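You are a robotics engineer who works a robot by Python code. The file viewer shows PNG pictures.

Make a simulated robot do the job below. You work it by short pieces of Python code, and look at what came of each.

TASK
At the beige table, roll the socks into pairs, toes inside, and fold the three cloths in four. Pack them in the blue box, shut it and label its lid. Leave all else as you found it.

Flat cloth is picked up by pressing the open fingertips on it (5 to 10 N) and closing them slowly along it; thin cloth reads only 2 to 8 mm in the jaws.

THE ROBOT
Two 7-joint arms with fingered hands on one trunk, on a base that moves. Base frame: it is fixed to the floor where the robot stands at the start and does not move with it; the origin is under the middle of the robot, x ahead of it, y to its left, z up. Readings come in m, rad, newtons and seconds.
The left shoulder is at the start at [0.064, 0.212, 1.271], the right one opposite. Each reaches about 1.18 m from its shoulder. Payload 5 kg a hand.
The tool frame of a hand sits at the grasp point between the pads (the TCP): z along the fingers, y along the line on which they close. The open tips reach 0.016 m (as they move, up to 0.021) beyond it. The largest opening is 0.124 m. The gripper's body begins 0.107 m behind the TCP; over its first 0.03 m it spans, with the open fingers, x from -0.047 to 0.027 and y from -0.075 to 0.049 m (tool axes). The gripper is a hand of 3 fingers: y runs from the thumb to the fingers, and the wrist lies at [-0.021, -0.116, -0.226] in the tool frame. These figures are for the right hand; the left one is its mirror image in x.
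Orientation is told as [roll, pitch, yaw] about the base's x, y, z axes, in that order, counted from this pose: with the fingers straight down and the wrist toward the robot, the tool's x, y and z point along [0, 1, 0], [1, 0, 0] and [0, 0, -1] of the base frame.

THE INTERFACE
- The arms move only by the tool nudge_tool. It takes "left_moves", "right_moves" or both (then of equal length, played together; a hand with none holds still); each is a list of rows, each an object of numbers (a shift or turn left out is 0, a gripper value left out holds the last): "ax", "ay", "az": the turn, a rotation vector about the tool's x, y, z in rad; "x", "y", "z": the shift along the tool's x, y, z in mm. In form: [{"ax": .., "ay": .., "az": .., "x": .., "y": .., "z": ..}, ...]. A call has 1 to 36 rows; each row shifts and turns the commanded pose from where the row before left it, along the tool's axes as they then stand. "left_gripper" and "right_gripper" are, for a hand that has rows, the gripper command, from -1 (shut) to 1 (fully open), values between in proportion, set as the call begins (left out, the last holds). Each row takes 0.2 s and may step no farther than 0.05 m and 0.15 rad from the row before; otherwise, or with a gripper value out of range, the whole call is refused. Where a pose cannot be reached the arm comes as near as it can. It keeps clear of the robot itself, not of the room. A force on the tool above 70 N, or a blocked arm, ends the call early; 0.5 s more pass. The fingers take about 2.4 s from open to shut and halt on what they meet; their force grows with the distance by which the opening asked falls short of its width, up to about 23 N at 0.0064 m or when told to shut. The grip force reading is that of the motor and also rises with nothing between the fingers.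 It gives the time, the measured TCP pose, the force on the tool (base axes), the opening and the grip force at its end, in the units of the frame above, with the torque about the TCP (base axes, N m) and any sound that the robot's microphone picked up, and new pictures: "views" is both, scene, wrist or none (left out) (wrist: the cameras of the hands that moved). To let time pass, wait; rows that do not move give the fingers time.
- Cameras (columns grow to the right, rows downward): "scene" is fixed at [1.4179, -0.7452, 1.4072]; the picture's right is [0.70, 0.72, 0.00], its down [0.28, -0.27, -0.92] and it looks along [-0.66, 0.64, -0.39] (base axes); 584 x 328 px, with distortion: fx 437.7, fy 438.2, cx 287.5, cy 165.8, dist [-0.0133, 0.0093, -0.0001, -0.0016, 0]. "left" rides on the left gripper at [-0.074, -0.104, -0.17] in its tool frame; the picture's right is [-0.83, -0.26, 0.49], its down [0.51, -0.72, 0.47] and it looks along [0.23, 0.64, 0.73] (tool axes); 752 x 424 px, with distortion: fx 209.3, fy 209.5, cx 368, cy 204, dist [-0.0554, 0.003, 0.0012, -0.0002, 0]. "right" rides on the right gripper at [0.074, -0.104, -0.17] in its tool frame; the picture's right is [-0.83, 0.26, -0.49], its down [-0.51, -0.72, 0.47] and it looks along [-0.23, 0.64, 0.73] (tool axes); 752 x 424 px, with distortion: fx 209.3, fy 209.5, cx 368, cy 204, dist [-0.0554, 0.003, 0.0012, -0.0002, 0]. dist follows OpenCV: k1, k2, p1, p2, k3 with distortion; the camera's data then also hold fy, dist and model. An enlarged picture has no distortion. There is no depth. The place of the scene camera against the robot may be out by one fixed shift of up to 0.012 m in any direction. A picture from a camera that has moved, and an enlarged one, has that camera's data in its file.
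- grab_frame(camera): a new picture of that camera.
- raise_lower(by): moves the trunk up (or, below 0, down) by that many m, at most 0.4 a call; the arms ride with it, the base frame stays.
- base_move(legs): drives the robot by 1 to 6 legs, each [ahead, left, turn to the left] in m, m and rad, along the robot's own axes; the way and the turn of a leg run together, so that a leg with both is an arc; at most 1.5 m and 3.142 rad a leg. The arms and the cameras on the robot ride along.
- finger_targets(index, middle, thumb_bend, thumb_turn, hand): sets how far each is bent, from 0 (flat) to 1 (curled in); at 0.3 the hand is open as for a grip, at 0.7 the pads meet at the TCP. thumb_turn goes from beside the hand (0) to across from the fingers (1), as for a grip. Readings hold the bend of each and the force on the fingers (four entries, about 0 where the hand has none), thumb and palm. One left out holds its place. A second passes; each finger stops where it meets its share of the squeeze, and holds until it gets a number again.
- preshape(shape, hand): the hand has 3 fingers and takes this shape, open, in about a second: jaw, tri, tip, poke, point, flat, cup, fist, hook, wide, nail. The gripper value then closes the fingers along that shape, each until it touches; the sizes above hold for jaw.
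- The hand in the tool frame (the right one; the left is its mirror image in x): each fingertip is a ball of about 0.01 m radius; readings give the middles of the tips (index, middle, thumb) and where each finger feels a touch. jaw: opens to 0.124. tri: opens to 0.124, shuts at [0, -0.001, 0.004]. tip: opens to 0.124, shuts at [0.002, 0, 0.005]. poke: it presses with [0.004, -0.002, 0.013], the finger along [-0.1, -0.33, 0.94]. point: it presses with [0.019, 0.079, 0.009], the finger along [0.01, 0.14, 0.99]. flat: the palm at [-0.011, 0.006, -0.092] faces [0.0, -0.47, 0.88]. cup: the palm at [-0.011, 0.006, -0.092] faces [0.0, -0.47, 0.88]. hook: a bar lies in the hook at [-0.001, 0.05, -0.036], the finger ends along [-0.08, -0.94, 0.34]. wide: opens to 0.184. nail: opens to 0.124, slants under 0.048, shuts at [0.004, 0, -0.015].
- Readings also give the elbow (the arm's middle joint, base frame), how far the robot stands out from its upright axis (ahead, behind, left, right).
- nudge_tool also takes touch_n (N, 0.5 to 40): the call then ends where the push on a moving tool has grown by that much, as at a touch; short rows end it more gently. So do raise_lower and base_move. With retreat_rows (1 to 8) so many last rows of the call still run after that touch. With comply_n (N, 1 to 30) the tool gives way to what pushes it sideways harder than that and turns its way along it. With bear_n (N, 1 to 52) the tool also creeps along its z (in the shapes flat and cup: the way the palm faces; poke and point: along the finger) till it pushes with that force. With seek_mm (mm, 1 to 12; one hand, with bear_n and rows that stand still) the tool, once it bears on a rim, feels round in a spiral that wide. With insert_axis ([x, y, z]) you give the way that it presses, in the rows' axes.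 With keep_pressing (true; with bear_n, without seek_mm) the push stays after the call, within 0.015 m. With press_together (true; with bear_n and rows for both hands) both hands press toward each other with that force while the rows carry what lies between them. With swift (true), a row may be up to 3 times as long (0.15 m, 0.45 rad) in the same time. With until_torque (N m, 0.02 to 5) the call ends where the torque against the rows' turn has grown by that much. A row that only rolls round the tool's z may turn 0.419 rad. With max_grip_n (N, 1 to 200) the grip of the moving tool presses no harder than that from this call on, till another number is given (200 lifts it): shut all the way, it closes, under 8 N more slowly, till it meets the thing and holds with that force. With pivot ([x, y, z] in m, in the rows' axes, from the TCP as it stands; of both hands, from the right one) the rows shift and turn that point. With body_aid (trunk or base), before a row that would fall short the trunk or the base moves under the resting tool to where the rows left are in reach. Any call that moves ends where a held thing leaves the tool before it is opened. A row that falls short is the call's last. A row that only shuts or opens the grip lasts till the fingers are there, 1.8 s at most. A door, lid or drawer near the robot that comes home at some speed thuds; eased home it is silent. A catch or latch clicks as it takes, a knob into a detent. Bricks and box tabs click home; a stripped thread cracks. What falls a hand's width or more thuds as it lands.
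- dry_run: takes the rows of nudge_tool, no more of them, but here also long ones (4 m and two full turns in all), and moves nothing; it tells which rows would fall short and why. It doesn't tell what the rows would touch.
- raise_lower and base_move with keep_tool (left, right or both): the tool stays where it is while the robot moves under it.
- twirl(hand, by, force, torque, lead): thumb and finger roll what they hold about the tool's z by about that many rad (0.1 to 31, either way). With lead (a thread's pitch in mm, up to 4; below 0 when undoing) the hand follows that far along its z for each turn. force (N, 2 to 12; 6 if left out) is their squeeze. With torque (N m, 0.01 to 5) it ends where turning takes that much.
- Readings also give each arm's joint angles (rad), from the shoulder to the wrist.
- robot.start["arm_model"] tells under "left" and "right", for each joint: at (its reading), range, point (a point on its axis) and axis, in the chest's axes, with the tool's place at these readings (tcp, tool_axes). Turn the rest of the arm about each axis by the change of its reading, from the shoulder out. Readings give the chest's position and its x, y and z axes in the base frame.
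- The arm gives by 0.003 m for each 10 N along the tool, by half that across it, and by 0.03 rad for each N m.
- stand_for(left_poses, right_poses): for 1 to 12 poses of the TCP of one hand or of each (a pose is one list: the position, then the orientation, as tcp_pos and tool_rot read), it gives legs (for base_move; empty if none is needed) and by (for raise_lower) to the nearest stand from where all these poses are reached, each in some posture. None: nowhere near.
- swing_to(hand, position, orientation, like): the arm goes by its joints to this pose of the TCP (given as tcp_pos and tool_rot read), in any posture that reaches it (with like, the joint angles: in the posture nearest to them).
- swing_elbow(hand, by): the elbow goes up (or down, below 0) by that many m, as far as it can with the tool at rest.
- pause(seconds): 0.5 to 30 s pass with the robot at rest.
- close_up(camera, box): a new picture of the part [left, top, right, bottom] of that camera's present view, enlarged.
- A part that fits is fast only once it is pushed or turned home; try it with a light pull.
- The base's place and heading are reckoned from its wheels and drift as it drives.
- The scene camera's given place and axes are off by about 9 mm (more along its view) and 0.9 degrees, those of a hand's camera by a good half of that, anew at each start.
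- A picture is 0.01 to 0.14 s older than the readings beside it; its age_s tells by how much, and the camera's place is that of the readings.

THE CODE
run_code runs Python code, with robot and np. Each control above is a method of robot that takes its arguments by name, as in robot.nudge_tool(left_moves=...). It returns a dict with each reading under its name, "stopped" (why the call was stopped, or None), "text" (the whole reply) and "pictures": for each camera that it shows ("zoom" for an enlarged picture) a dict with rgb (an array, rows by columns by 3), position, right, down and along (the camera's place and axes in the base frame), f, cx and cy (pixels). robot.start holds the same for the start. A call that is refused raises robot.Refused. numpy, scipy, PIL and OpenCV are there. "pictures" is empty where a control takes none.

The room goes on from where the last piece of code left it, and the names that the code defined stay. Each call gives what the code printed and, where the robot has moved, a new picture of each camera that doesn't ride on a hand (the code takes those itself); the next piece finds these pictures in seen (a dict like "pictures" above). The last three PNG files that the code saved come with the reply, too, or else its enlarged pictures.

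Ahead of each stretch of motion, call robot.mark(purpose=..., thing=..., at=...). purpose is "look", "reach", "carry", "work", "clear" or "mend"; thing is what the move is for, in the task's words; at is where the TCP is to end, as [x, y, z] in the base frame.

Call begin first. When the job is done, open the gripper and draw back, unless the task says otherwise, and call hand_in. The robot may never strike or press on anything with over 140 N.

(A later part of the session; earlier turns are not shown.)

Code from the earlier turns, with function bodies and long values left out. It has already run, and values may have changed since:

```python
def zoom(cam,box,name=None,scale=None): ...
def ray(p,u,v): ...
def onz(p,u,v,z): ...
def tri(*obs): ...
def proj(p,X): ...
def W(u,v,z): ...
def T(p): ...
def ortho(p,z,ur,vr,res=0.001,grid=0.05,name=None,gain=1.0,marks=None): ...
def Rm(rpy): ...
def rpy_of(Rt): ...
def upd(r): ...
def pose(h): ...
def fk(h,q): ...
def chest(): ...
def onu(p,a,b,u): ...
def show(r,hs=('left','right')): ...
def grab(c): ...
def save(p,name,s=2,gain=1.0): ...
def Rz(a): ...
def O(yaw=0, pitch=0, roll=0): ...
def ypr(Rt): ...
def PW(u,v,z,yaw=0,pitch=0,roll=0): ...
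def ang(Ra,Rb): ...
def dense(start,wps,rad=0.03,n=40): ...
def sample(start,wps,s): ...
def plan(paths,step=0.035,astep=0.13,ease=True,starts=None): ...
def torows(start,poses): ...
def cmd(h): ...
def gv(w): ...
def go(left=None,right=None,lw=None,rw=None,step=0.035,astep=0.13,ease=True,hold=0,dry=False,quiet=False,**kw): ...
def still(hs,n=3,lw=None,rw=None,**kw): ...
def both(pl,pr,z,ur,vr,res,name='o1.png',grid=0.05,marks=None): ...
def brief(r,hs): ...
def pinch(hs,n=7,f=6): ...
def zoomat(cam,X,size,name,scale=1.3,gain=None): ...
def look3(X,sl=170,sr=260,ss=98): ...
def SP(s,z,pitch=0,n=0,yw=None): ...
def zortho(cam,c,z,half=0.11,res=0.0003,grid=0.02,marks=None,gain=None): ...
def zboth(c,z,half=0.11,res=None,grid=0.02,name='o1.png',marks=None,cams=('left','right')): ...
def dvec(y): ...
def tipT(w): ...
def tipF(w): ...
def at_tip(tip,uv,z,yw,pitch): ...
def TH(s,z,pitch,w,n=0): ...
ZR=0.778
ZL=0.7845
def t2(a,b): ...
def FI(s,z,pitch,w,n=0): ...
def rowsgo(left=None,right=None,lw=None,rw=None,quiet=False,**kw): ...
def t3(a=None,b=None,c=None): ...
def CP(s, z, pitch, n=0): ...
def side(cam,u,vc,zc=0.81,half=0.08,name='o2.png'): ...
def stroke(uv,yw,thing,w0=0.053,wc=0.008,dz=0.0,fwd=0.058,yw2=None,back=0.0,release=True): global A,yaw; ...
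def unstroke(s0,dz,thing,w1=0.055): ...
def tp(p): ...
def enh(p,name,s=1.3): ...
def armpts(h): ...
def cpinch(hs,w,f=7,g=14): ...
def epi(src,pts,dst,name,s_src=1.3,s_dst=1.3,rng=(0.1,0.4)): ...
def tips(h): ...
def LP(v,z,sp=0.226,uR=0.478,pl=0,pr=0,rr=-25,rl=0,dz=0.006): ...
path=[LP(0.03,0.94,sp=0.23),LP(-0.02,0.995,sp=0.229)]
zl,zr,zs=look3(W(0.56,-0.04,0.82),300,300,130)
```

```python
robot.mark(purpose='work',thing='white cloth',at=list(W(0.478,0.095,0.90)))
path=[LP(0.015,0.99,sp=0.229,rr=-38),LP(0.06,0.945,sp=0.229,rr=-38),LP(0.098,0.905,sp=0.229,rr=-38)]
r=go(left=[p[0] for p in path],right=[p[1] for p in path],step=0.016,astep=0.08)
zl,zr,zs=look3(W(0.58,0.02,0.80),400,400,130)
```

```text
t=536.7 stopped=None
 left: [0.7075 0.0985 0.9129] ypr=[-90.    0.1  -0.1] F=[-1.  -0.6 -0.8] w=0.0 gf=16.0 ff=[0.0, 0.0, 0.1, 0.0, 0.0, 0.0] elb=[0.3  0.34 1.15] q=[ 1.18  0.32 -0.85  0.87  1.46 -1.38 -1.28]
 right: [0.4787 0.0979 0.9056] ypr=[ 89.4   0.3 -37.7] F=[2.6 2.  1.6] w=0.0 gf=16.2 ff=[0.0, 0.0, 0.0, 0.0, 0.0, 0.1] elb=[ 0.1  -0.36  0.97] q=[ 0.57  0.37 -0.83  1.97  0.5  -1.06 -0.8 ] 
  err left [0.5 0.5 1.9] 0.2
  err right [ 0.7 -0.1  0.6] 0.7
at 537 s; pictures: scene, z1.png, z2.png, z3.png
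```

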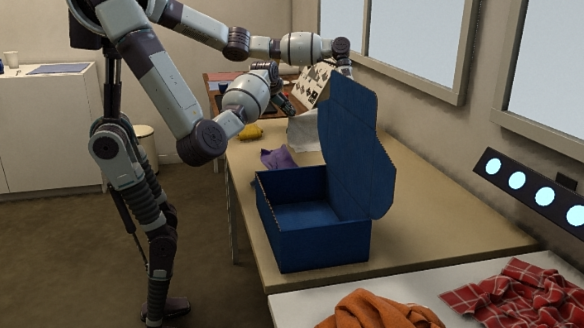

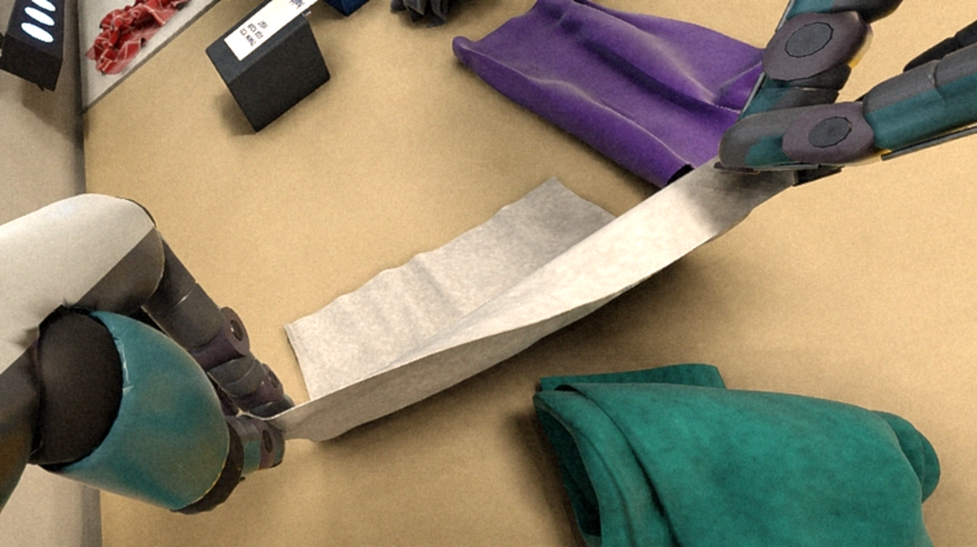

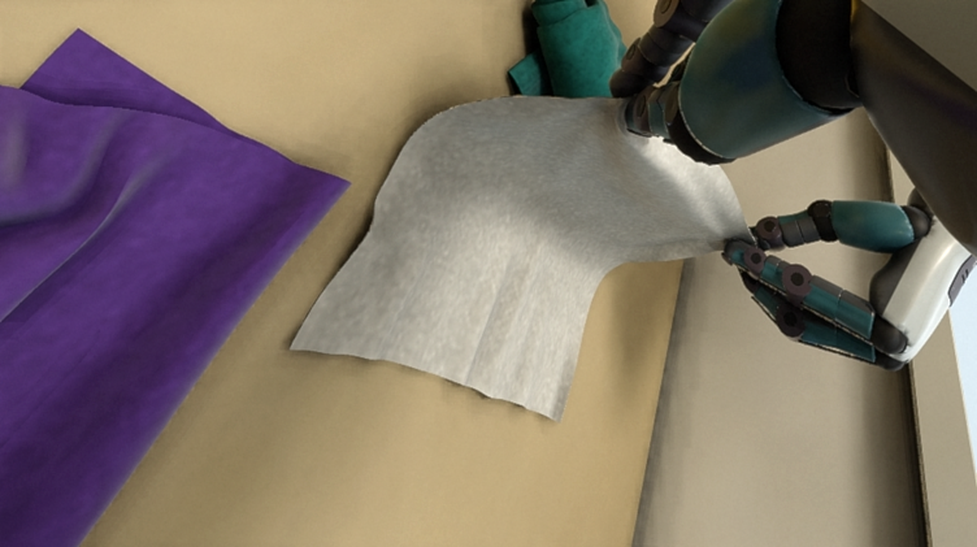

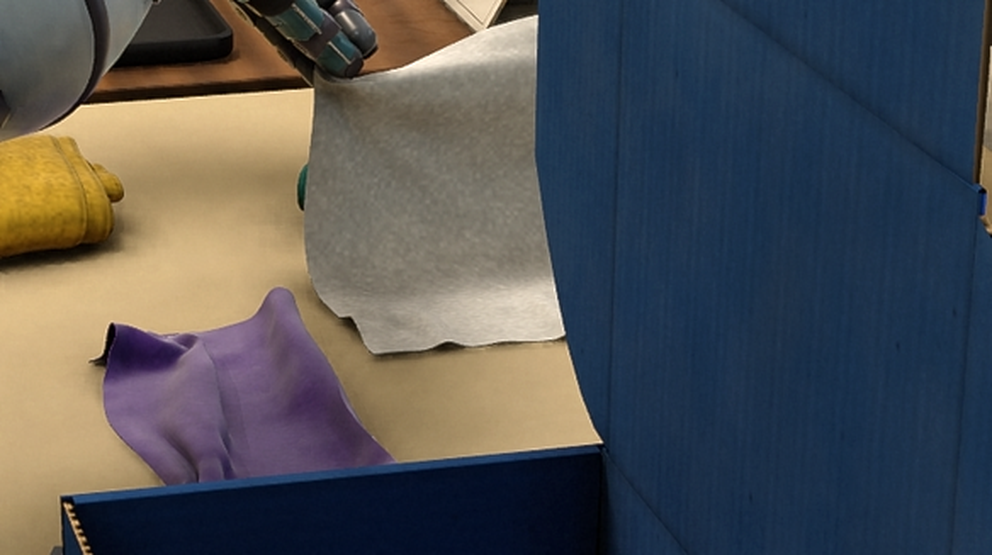

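```python
for nm,p,z,pts in [('L',zl,ZL+0.002,[(554,177),(284,326),(420,257)]),('R',zr,ZR+0.002,[(290,349),(559,422),(440,377)])]:
    print(nm,[T(onz(p,a/1.3,b/1.3,z)).round(3)[:2] for a,b in pts])
print(tips('left'),tips('right'))
z2=zoomat('right',pose('right')[0],90,'z2.png',gain=1.6)
z3=zoomat('left',pose('left')[0],90,'z3.png')
```

```text
L [array([ 0.47 , -0.023]), array([ 0.703, -0.032]), array([ 0.579, -0.022])]
R [array([ 0.471, -0.029]), array([ 0.709, -0.038]), array([ 0.564, -0.027])]
[[0.6973 0.0942 0.9074]
 [0.7225 0.0982 0.9084]
 [0.7078 0.1053 0.9095]] [[0.4739 0.1036 0.8939]
 [0.4926 0.0987 0.9119]
 [0.4825 0.0931 0.9047]]
at 537 s; pictures: z2.png, z3.png
```

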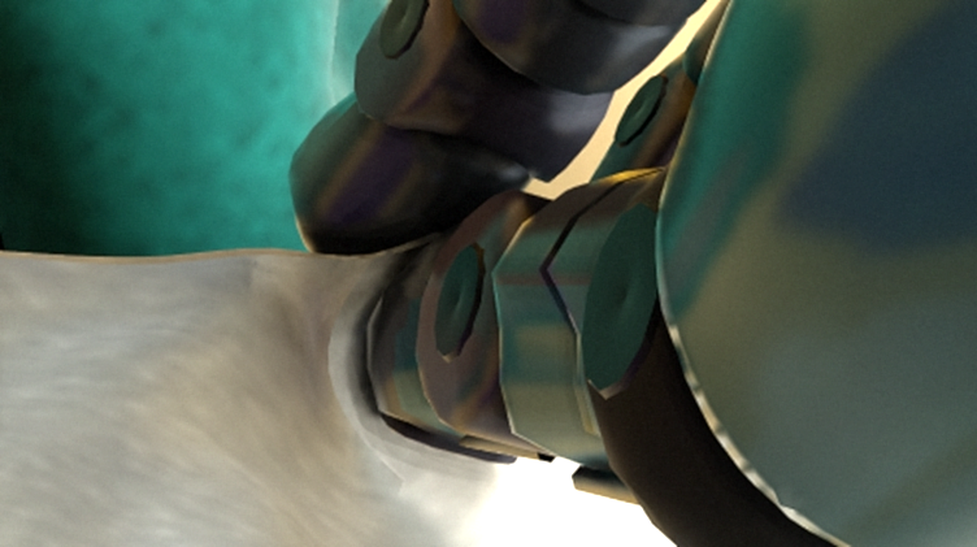

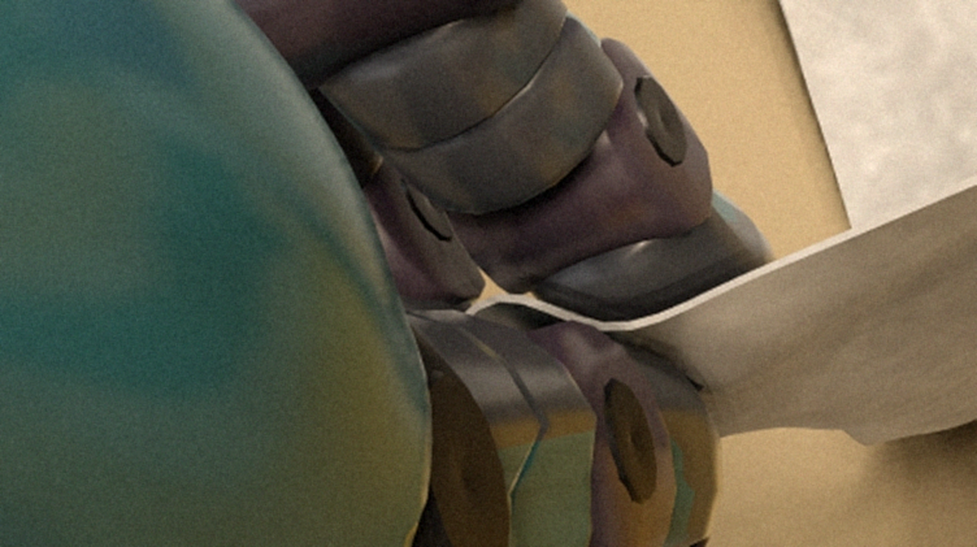

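```python
def LP2(v,z,pl,pr,rl=0,dz=0.004,rr=-38,uL=0.704,uR=0.477,dv=-0.003):
    return PW(uL,v+dv,z+dz,-90,pl,rl),PW(uR,v,z,90,pr,rr)
path=[LP2(0.06,0.895,8,-8),LP2(0.02,0.865,18,-18,2),LP2(-0.003,0.835,26,-26,4,dz=0.002),LP2(-0.011,0.814,30,-30,5,dz=-0.002)]
go(left=[p[0] for p in path],right=[p[1] for p in path],dry=True)
robot.mark(purpose='work',thing='white cloth',at=list(path[-1][1][0]))
r=go(left=[p[0] for p in path],right=[p[1] for p in path],step=0.016,astep=0.08)
zl,zr,zs=look3(W(0.59,0.02,0.79),420,420,130)
```

```text
6 rows: every row is in reach
left fingertips at the last pose, as now bent (base frame): [[0.366, 0.592, 0.803], [0.377, 0.614, 0.81], [0.365, 0.605, 0.813]]
right fingertips at the last pose, as now bent (base frame): [[0.24, 0.406, 0.806], [0.26, 0.416, 0.819], [0.256, 0.406, 0.81]]
t=539.9 stopped=None
 left: [ 0.7051 -0.0146  0.8115] ypr=[-89.6  29.9   5.6] F=[-1.2 -0.5 -0.1] w=0.0 gf=15.9 ff=[0.0, 0.0, 0.0, 0.1, 0.0, 0.0] elb=[0.33 0.18 1.16] q=[ 1.24 -0.   -1.17  0.62  1.04 -1.26 -1.06]
 right: [ 0.4772 -0.0107  0.8136] ypr=[ 90.2 -30.3 -38.1] F=[3.4 1.5 2.1] w=0.0 gf=16.1 ff=[0.0, 0.1, 0.0, 0.0, 0.0, 0.0] elb=[ 0.01 -0.48  1.  ] q=[ 0.38  0.66 -0.78  1.75  1.78 -0.34 -1.78] 
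  err left [ 1.1 -0.6 -0.5] 0.6
  err right [ 0.2  0.3 -0.4] 0.4
at 541 s; pictures: scene, z1.png, z2.png, z3.png
```

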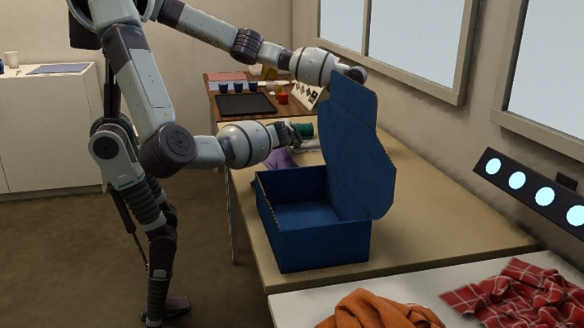

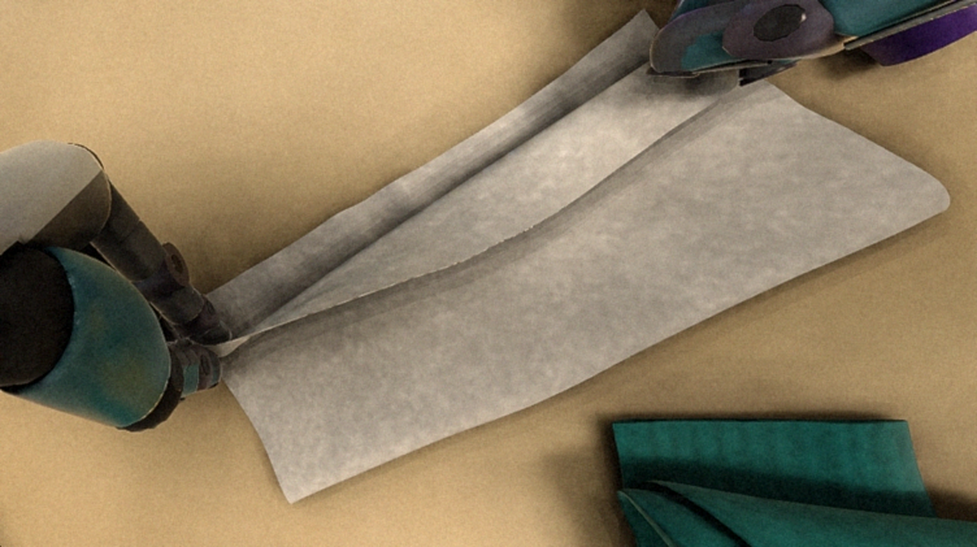

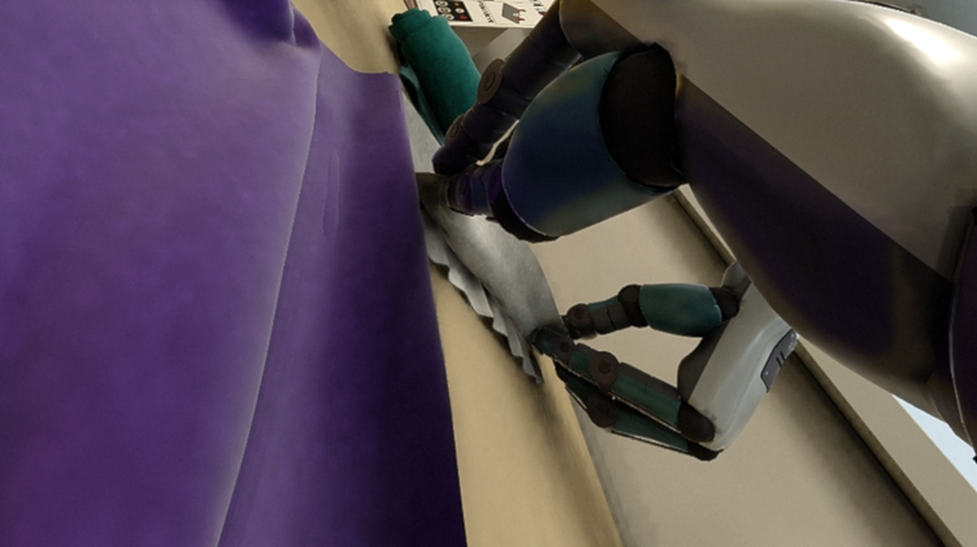

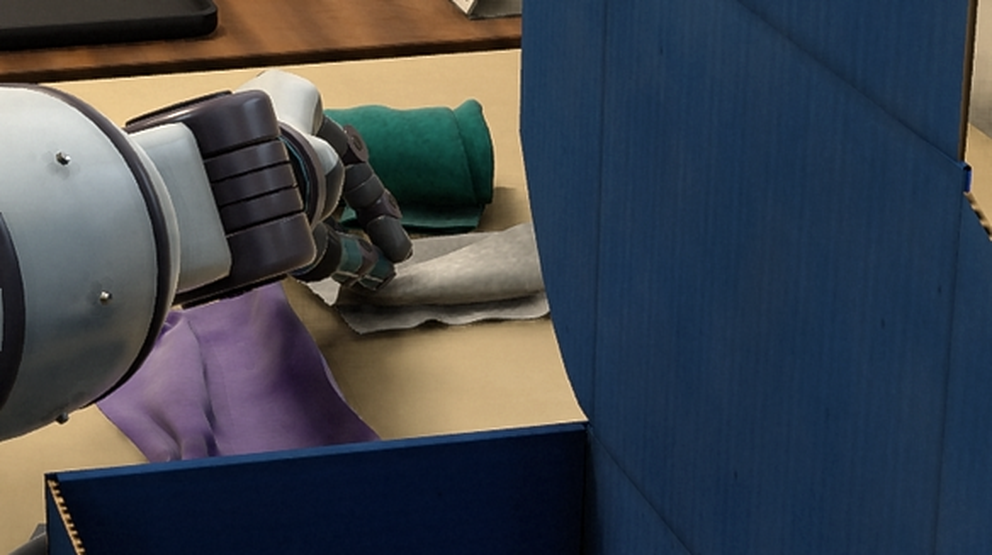

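```python
z1=zoomat('left',pose('right')[0]+W(0.02,0.01,0)-W(0,0,0),120,'z1.png',gain=2.0)
z2=zoomat('right',W(0.53,0.0,0.80),170,'z2.png',gain=1.8)
z3=zoomat('scene',W(0.53,-0.0,0.80),60,'z3.png',1.7)
print(T(z2['position']),tips('right'))
for t in tips('right'): print(proj(z1,W(*t))*1.3)
```

```text
[ 0.3155 -0.1446  0.839 ] [[ 0.4723  0.0001  0.8063]
 [ 0.4913 -0.0137  0.8192]
 [ 0.4798 -0.015   0.8094]]
[[668.1001 178.3735]]
[[459.4774 148.8707]]
[[505.1282 111.7042]]
at 541 s; pictures: z1.png, z2.png, z3.png
```

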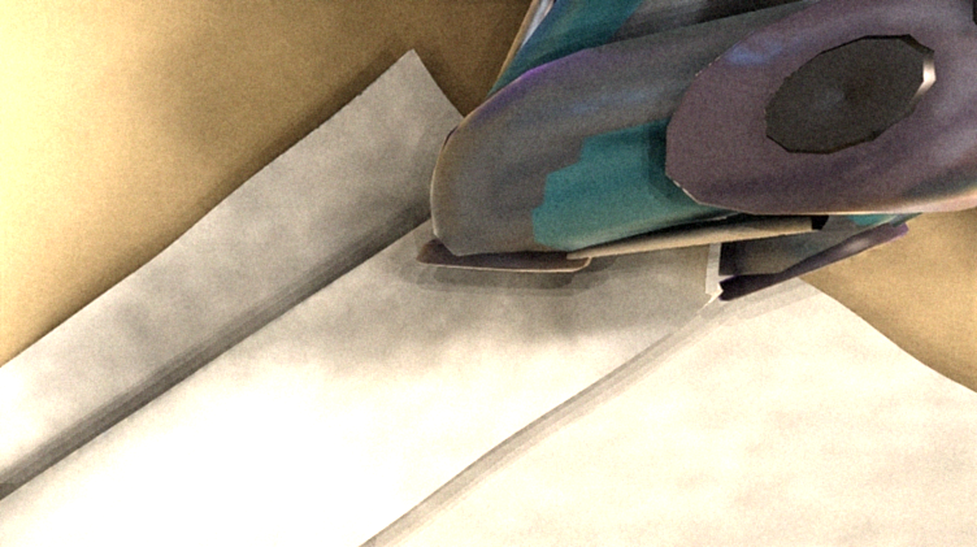

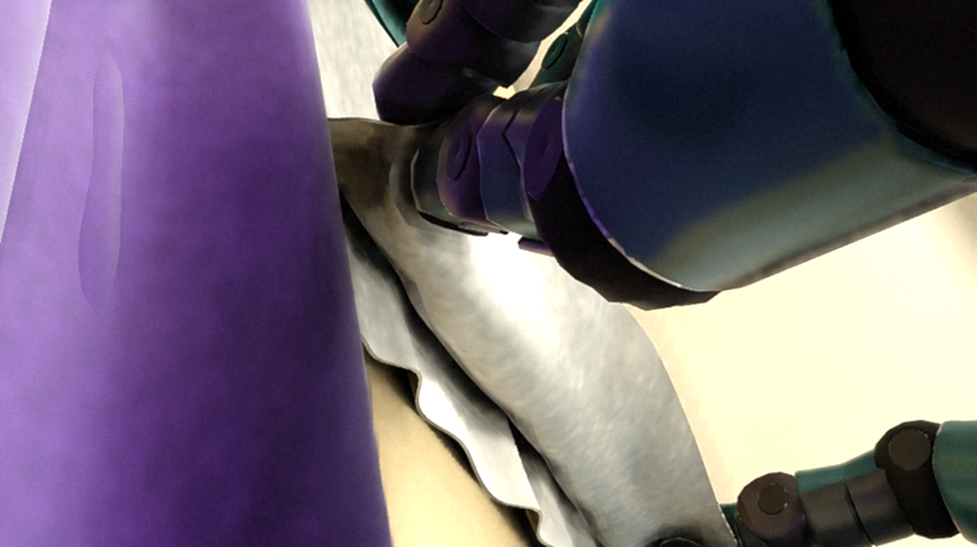

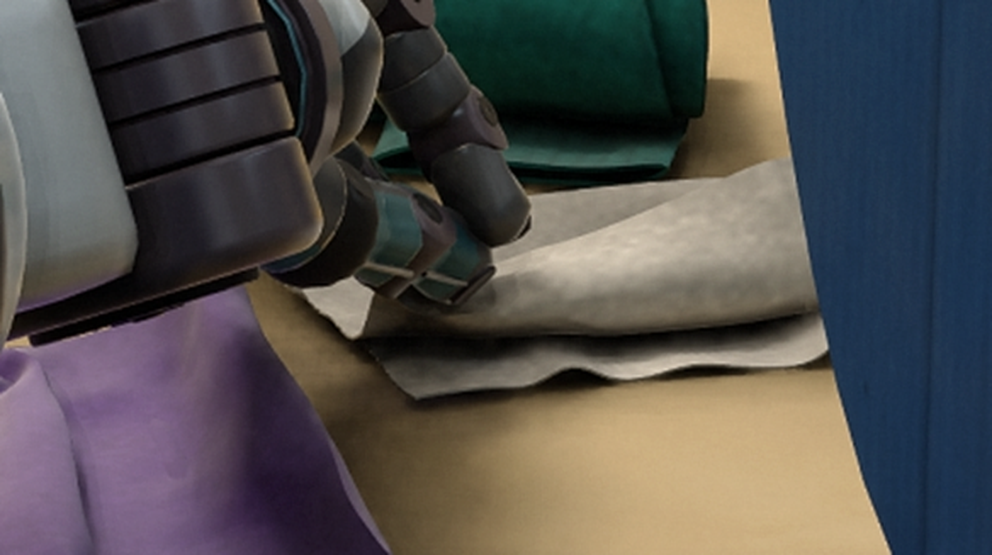

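```python
r=go(right=[PW(0.474,-0.013,0.818,90,-24,-33)],rw=0.05,hold=3)
zl=zoomat('left',W(0.56,0.01,0.79),330,'z1.png',gain=1.7)
zs=zoomat('scene',W(0.53,-0.0,0.80),70,'z3.png',1.7)
print(tips('right'))
```

```text
t=542.3 stopped=None
 right: [ 0.4738 -0.0134  0.8172] ypr=[ 89.7 -24.  -32.9] F=[1.9 1.7 1.7] w=0.0481 gf=0.0 ff=[0.0, 0.1, 0.0, 0.0, 0.0, 0.0] elb=[ 0.06 -0.51  1.03] q=[ 0.54  0.74 -0.94  1.79  1.47 -0.35 -1.35] 
  err right [-0.2 -0.4 -0.8] 0.3
[[ 0.4705  0.0215  0.823 ]
 [ 0.488   0.0167  0.8357]
 [ 0.476  -0.0445  0.7995]]
at 542 s; pictures: scene, z1.png, z3.png
```

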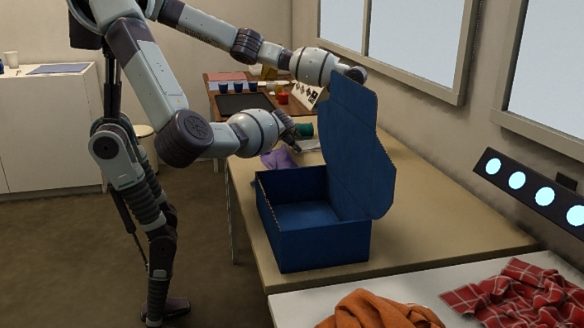

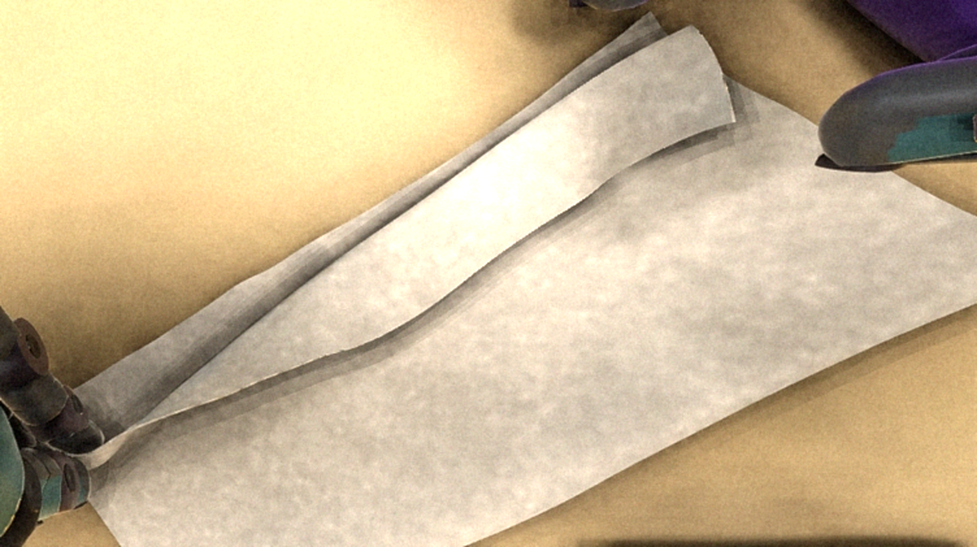

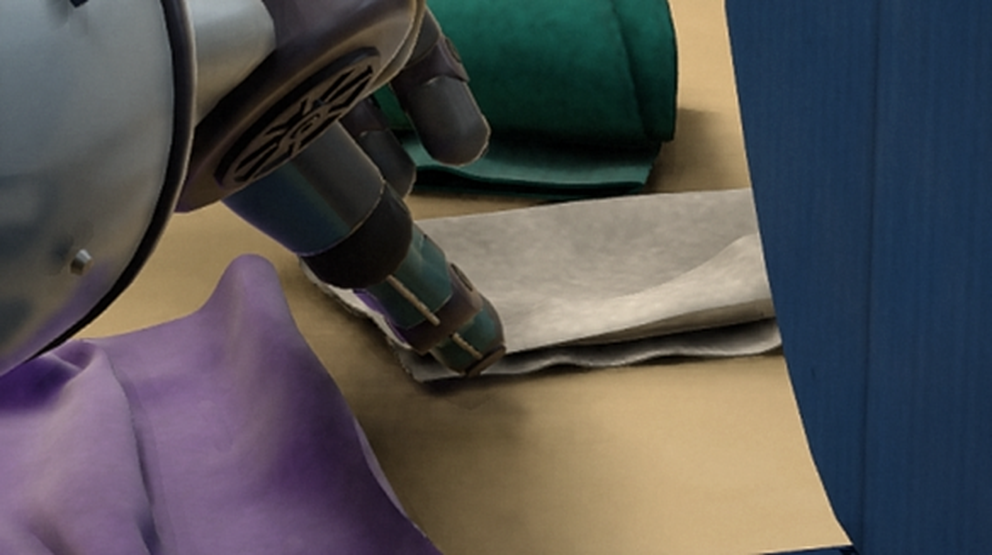

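```python
zr=zoomat('right',W(0.55,0.0,0.795),200,'z2.png',gain=1.8)
epi(zl,[(735,122),(610,180),(490,262),(380,335),(250,385),(693,26),(652,12)],zr,'z1.png',rng=(0.17,0.33))
print(T(zr['position']),T(zl['position']))
```

```text
[ 0.3199 -0.1484  0.8706] [ 0.6144 -0.0052  1.0029]
at 542 s; pictures: z2.png, z1.png
```

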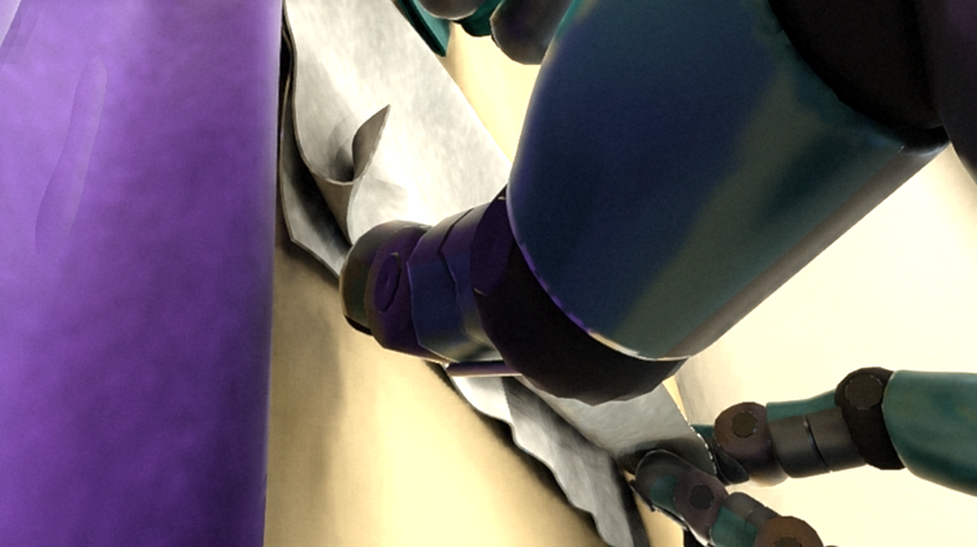

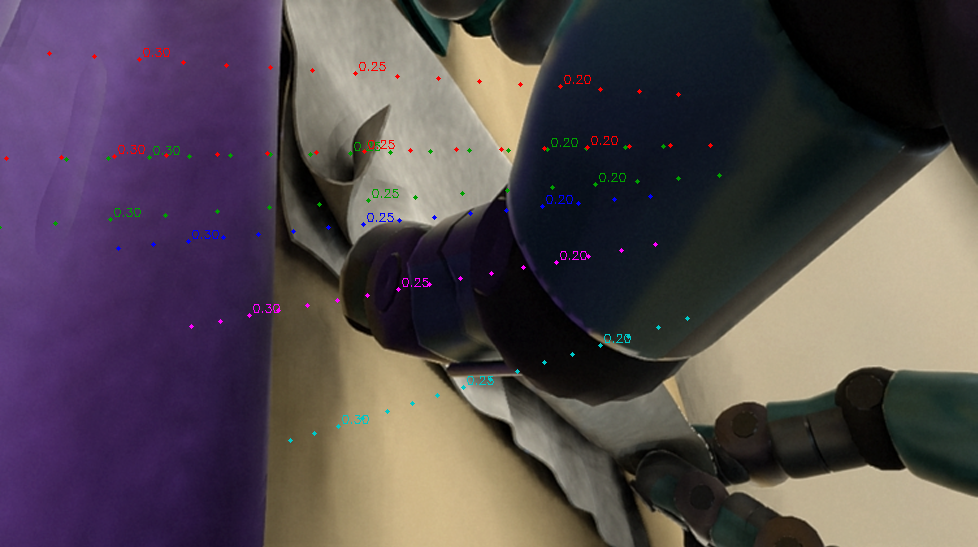

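```python
print(t2((735,122),(389,105)),t2((693,26),(345,183)),t2((652,12),(291,238)))
for z in (0.79,0.80,0.81):
    print(z,[T(onz(zl,a/1.3,b/1.3,z+0.006)).round(3)[:2] for a,b in [(735,122),(680,143),(610,180),(490,262),(380,335),(250,385),(693,26),(600,75),(400,215)]])
for u in (0.47,0.48): print(u,T(onu(zr,389/1.3,105/1.3,u)),T(onu(zr,345/1.3,183/1.3,u)),T(onu(zr,300/1.3,140/1.3,u)),T(onu(zr,291/1.3,238/1.3,u)))
```

```text
(array([0.4823, 0.0095, 0.8013]), [0.0034, 0.0034]) (array([ 0.4689, -0.0188,  0.795 ]), [0.0031, 0.0031]) (array([ 0.4653, -0.0298,  0.7842]), [0.003, 0.003])
0.79 [array([0.476, 0.013]), array([0.488, 0.01 ]), array([0.506, 0.009]), array([0.543, 0.013]), array([0.582, 0.016]), array([0.627, 0.009]), array([ 0.467, -0.016]), array([ 0.49 , -0.019]), array([ 0.554, -0.015])]
0.8 [array([0.483, 0.012]), array([0.494, 0.009]), array([0.511, 0.009]), array([0.547, 0.012]), array([0.583, 0.015]), array([0.626, 0.008]), array([ 0.474, -0.016]), array([ 0.496, -0.018]), array([ 0.557, -0.015])]
0.81 [array([0.489, 0.011]), array([0.5  , 0.009]), array([0.516, 0.008]), array([0.55 , 0.011]), array([0.585, 0.014]), array([0.626, 0.007]), array([ 0.482, -0.015]), array([ 0.502, -0.017]), array([ 0.56 , -0.014])]
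0.47 [ 0.47   -0.0063  0.8059] [ 0.47   -0.0218  0.7943] [ 0.47   -0.0057  0.7838] [ 0.47   -0.0298  0.7814]
0.48 [0.48   0.0031 0.8016] [ 0.48   -0.0133  0.7892] [0.48   0.0038 0.778 ] [ 0.48   -0.0219  0.7755]
at 542 s; pictures: none, as the robot has not moved
```

```python
robot.mark(purpose='mend',thing='white cloth',at=list(W(0.488,-0.010,0.80)))
r=go(right=[PW(0.484,-0.008,0.815,90,-8,-15),PW(0.488,-0.009,0.7995,90,0,-5)],step=0.012,astep=0.12)
print(tips('right'))
r=go(right=[PW(0.488,-0.015,0.80,90,0,-5)],rw=0.014,hold=4,max_grip_n=7)
print(tips('right'))
zl=zoomat('left',W(0.54,0.0,0.79),260,'z1.png',gain=1.7)
zr=zoomat('right',W(0.50,-0.01,0.80),130,'z2.png',gain=1.6)
```

```text
t=544.2 stopped=None
 right: [ 0.4878 -0.0087  0.7992] ypr=[90.4  0.2 -5.1] F=[ 0.9  1.  -0.3] w=0.0485 gf=0.0 ff=[0.0, 0.0, 0.0, 0.1, 0.0, 0.0] elb=[ 0.18 -0.44  1.07] q=[ 0.86  0.58 -1.09  1.6   1.29 -1.01 -0.87] 
  err right [-0.2  0.3 -0.3] 0.4
[[ 0.4804  0.0254  0.7928]
 [ 0.5022  0.0265  0.7966]
 [ 0.4885 -0.0443  0.795 ]]
t=545.8 stopped=None
 right: [ 0.488  -0.0149  0.8007] ypr=[89.9  0.1 -5.1] F=[ 0.8  1.3 -0.2] w=0.0196 gf=4.3 ff=[0.0, 0.0, 0.0, 0.0, 0.0, 0.0] elb=[ 0.18 -0.45  1.07] q=[ 0.86  0.59 -1.08  1.61  1.29 -1.01 -0.87] 
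  err right [-0.   0.1  0.7] 0.2
[[ 0.4798  0.0027  0.796 ]
 [ 0.5034  0.0029  0.7978]
 [ 0.4864 -0.0315  0.7986]]
at 546 s; pictures: scene, z1.png, z2.png
```

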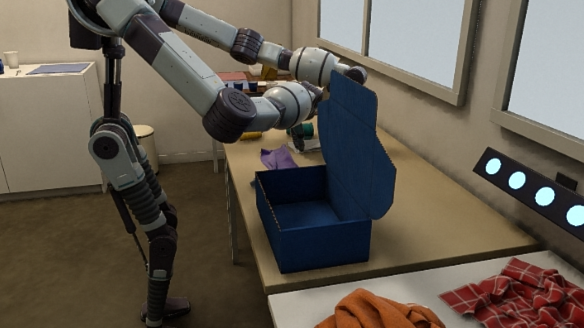

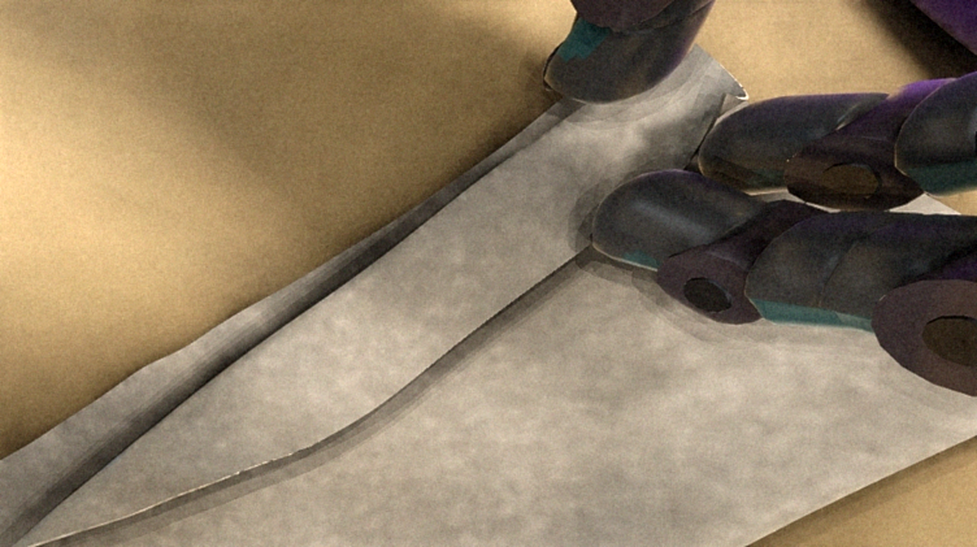

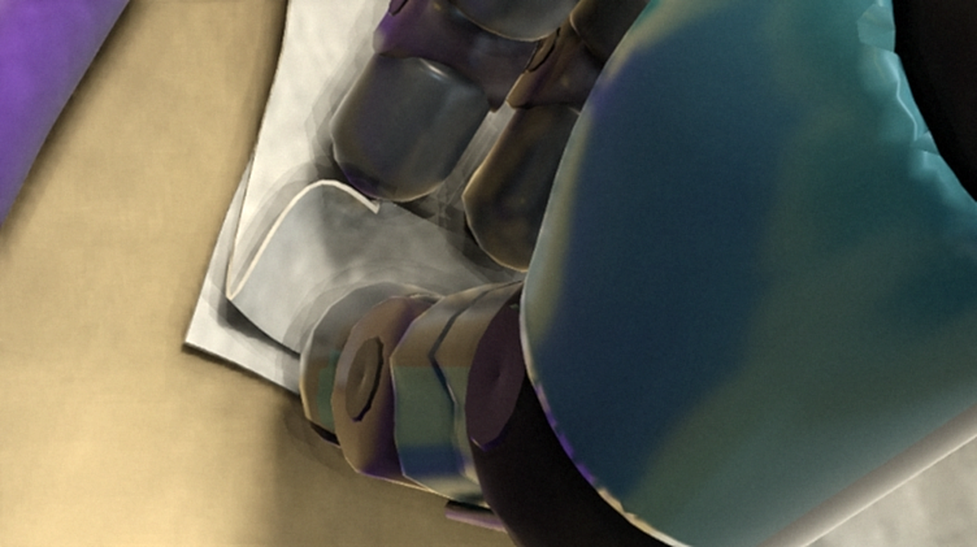

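```python
r=go(right=[PW(0.488,-0.019,0.808,90,0,-5),PW(0.488,-0.026,0.815,90,0,-5)],step=0.004)
print(tips('right'))
zl=zoomat('left',W(0.54,0.0,0.79),260,'z1.png',gain=1.7)
zr=zoomat('right',W(0.50,-0.01,0.80),130,'z2.png',gain=1.6)
```

```text
t=547.5 stopped=None
 right: [ 0.4877 -0.0262  0.8153] ypr=[89.9  0.1 -5.1] F=[ 0.7  1.5 -0.2] w=0.0137 gf=0.1 ff=[0.1, 0.0, 0.0, 0.0, 0.1, 0.1] elb=[ 0.18 -0.46  1.08] q=[ 0.87  0.61 -1.07  1.64  1.31 -1.02 -0.86] 
  err right [-0.3 -0.2  0.3] 0.2
[[ 0.48   -0.0108  0.81  ]
 [ 0.503  -0.0109  0.8119]
 [ 0.4876 -0.0435  0.8115]]
at 548 s; pictures: scene, z1.png, z2.png
```

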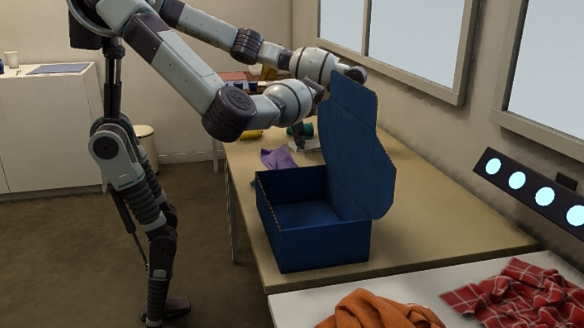

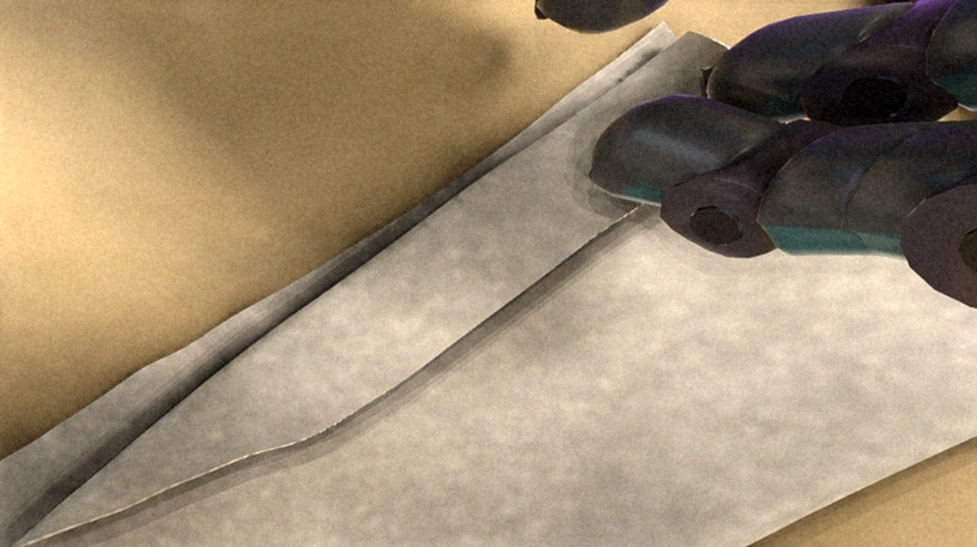

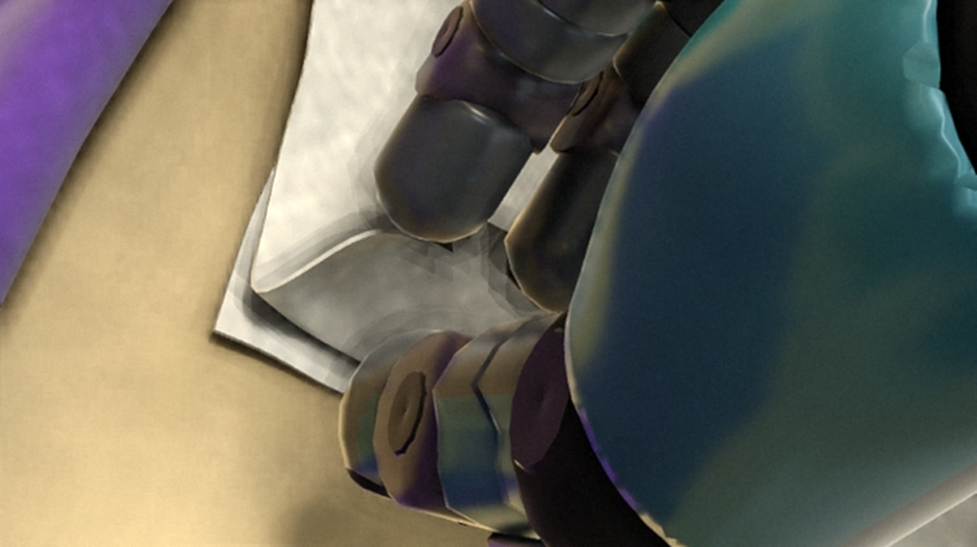

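```python
zr=zoomat('right',W(0.60,0.0,0.795),150,'z2.png',gain=1.6)
epi(zl,[(500,305),(400,388),(310,438),(200,485),(100,522)],zr,'z1.png',rng=(0.17,0.25))
zs=zoomat('scene',W(0.56,-0.0,0.80),70,'z3.png',1.7)
```

```text
at 548 s; pictures: z2.png, z1.png, z3.png
```

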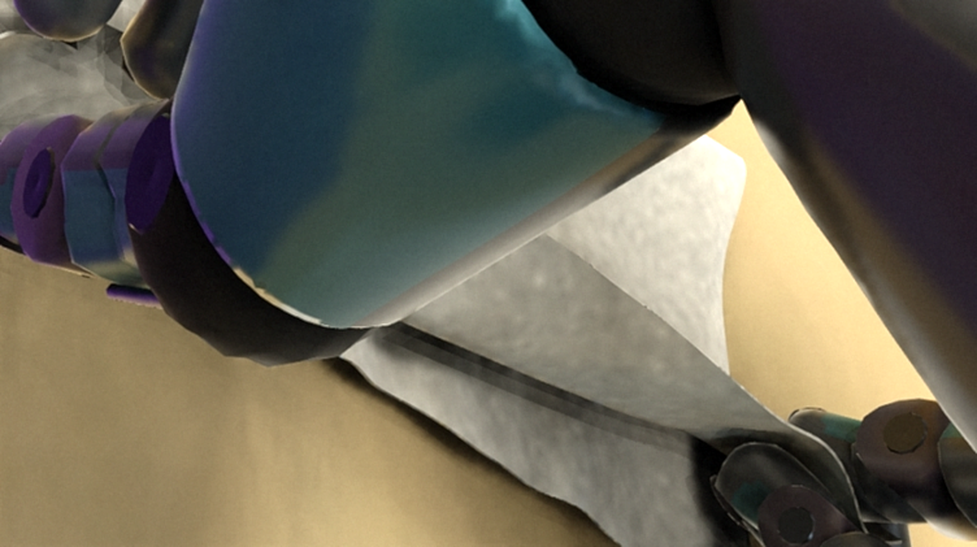

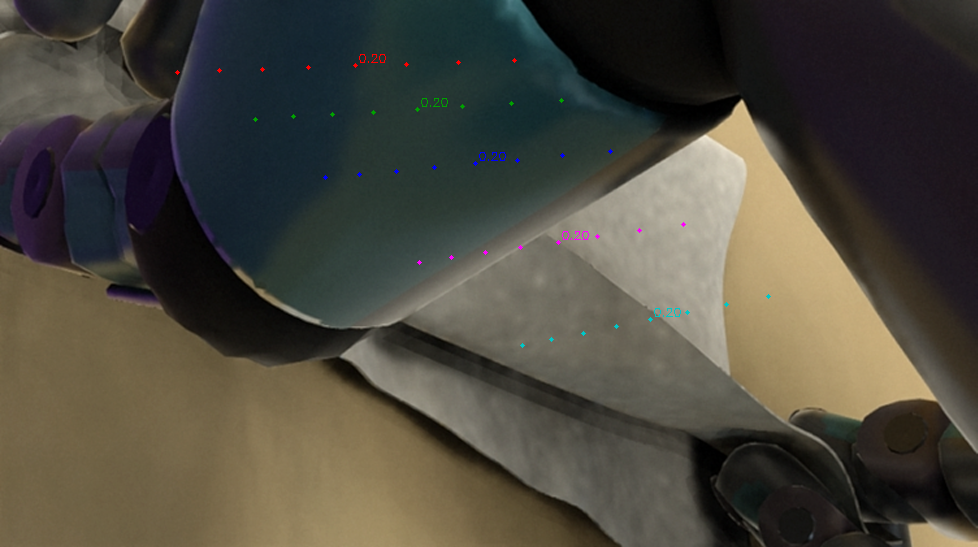

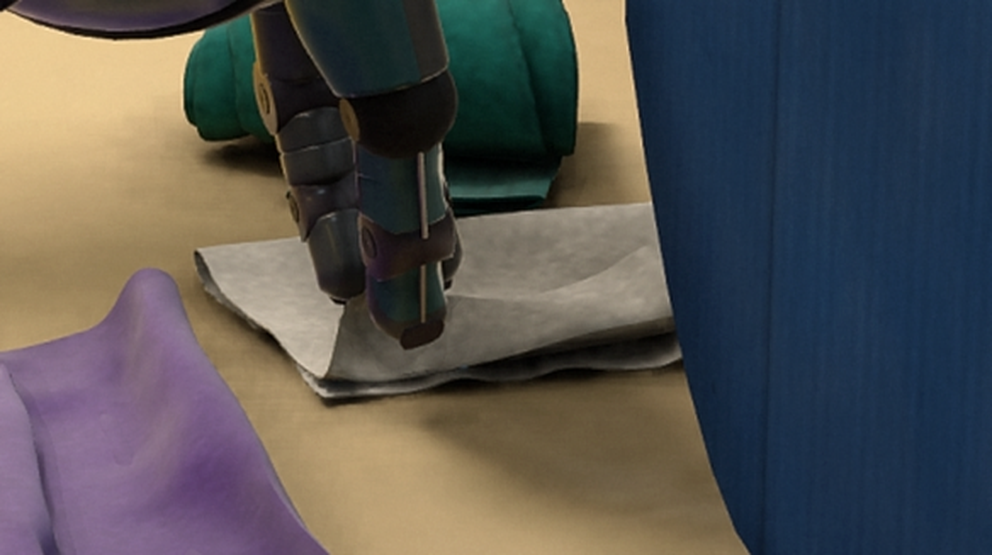

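```python
r=go(right=[PW(0.54,0.005,0.825,90,0,-8),PW(0.598,0.016,0.815,90,0,-10),PW(0.60,0.014,0.7995,90,0,-10)],rw=0.03,step=0.02,max_grip_n=16)
print(tips('right'))
r=go(right=[PW(0.597,-0.026,0.7995,90,0,-10)],step=0.008)
print(tips('right'))
zl=zoomat('left',W(0.57,0.0,0.79),300,'z1.png',gain=1.7)
zr=zoomat('right',W(0.56,-0.01,0.80),200,'z2.png',gain=1.6)
```

```text
t=549.7 stopped=None
 right: [0.6005 0.0142 0.7991] ypr=[90.2 -0.2 -9.7] F=[0.9 1.3 0.1] w=0.0289 gf=0.0 ff=[0.0, 0.1, 0.0, 0.0, 0.0, 0.0] elb=[ 0.24 -0.37  1.08] q=[ 0.97  0.42 -1.07  1.3   1.34 -0.99 -1.06] 
  err right [ 0.5  0.2 -0.4] 0.4
[[ 0.5934  0.0395  0.7934]
 [ 0.6163  0.0393  0.797 ]
 [ 0.6018 -0.0105  0.7945]]
t=551.6 stopped=None
 right: [ 0.5963 -0.0256  0.7991] ypr=[90.2 -0.2 -9.8] F=[ 1.1  1.3 -0.3] w=0.0289 gf=0.1 ff=[0.0, 0.0, 0.1, 0.1, 0.1, 0.1] elb=[ 0.22 -0.4   1.08] q=[ 0.95  0.48 -1.04  1.33  1.37 -1.   -1.1 ] 
  err right [-0.7  0.4 -0.4] 0.4
[[ 0.5893 -0.0003  0.7934]
 [ 0.6121 -0.0005  0.7971]
 [ 0.5977 -0.0503  0.7945]]
at 552 s; pictures: scene, z1.png, z2.png
```

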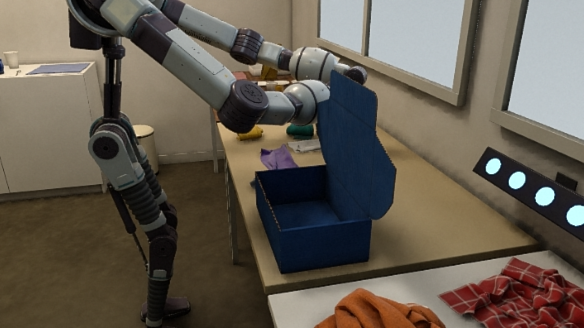

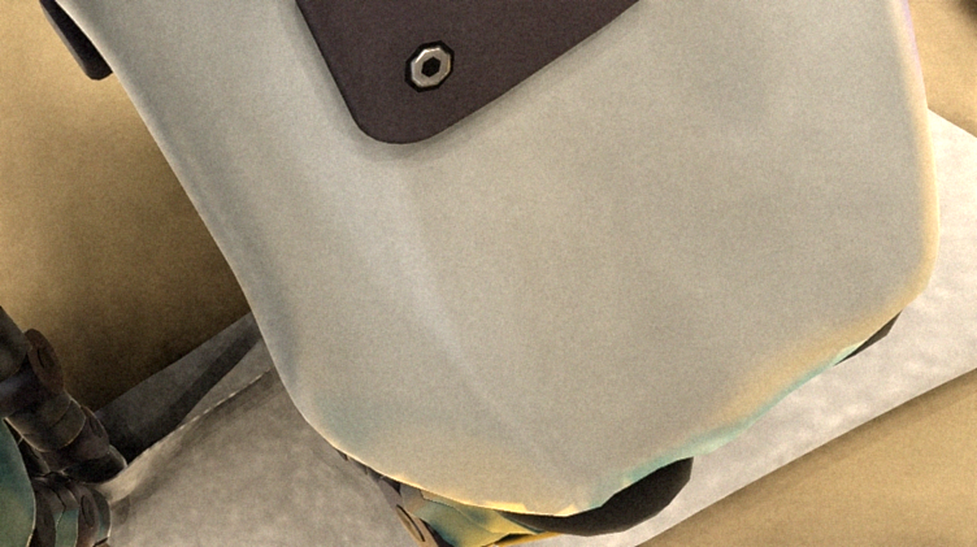

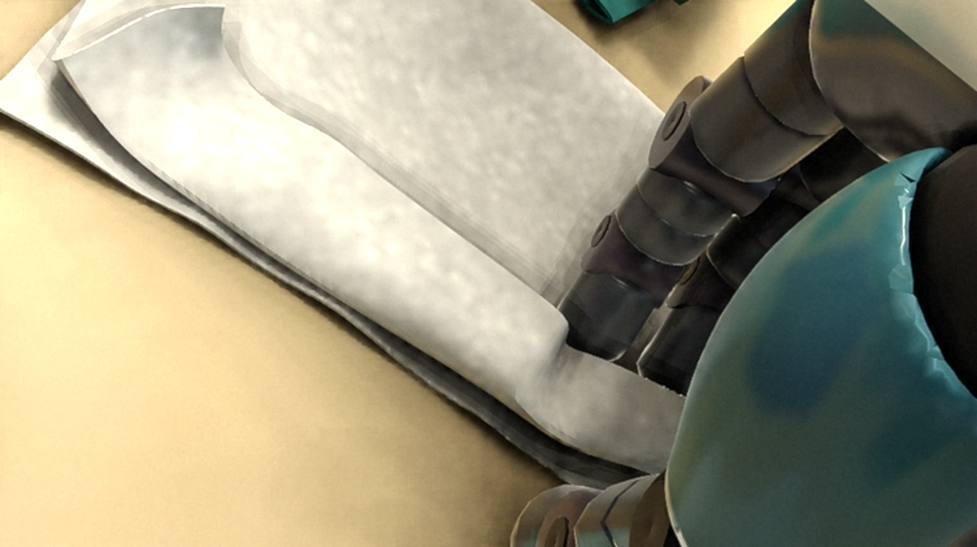

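```python
r=go(right=[PW(0.575,-0.036,0.80,90,0,-10),PW(0.50,-0.040,0.80,90,0,-10)],step=0.01)
print(tips('right'))
zl=zoomat('left',W(0.57,0.0,0.79),300,'z1.png',gain=1.7)
zr=zoomat('right',W(0.52,-0.02,0.80),170,'z2.png',gain=1.6)
```

```text
t=554.1 stopped=None
 right: [ 0.5001 -0.0396  0.7997] ypr=[ 89.6   0.  -10.3] F=[0.8 1.3 0.1] w=0.0289 gf=0.1 ff=[0.0, 0.0, 0.1, 0.0, 0.1, 0.1] elb=[ 0.17 -0.47  1.07] q=[ 0.84  0.64 -1.07  1.64  1.26 -0.94 -0.91] 
  err right [ 0.1  0.4 -0.3] 0.5
[[ 0.4934 -0.0142  0.7939]
 [ 0.5162 -0.0147  0.7977]
 [ 0.5012 -0.0643  0.7952]]
at 554 s; pictures: scene, z1.png, z2.png
```

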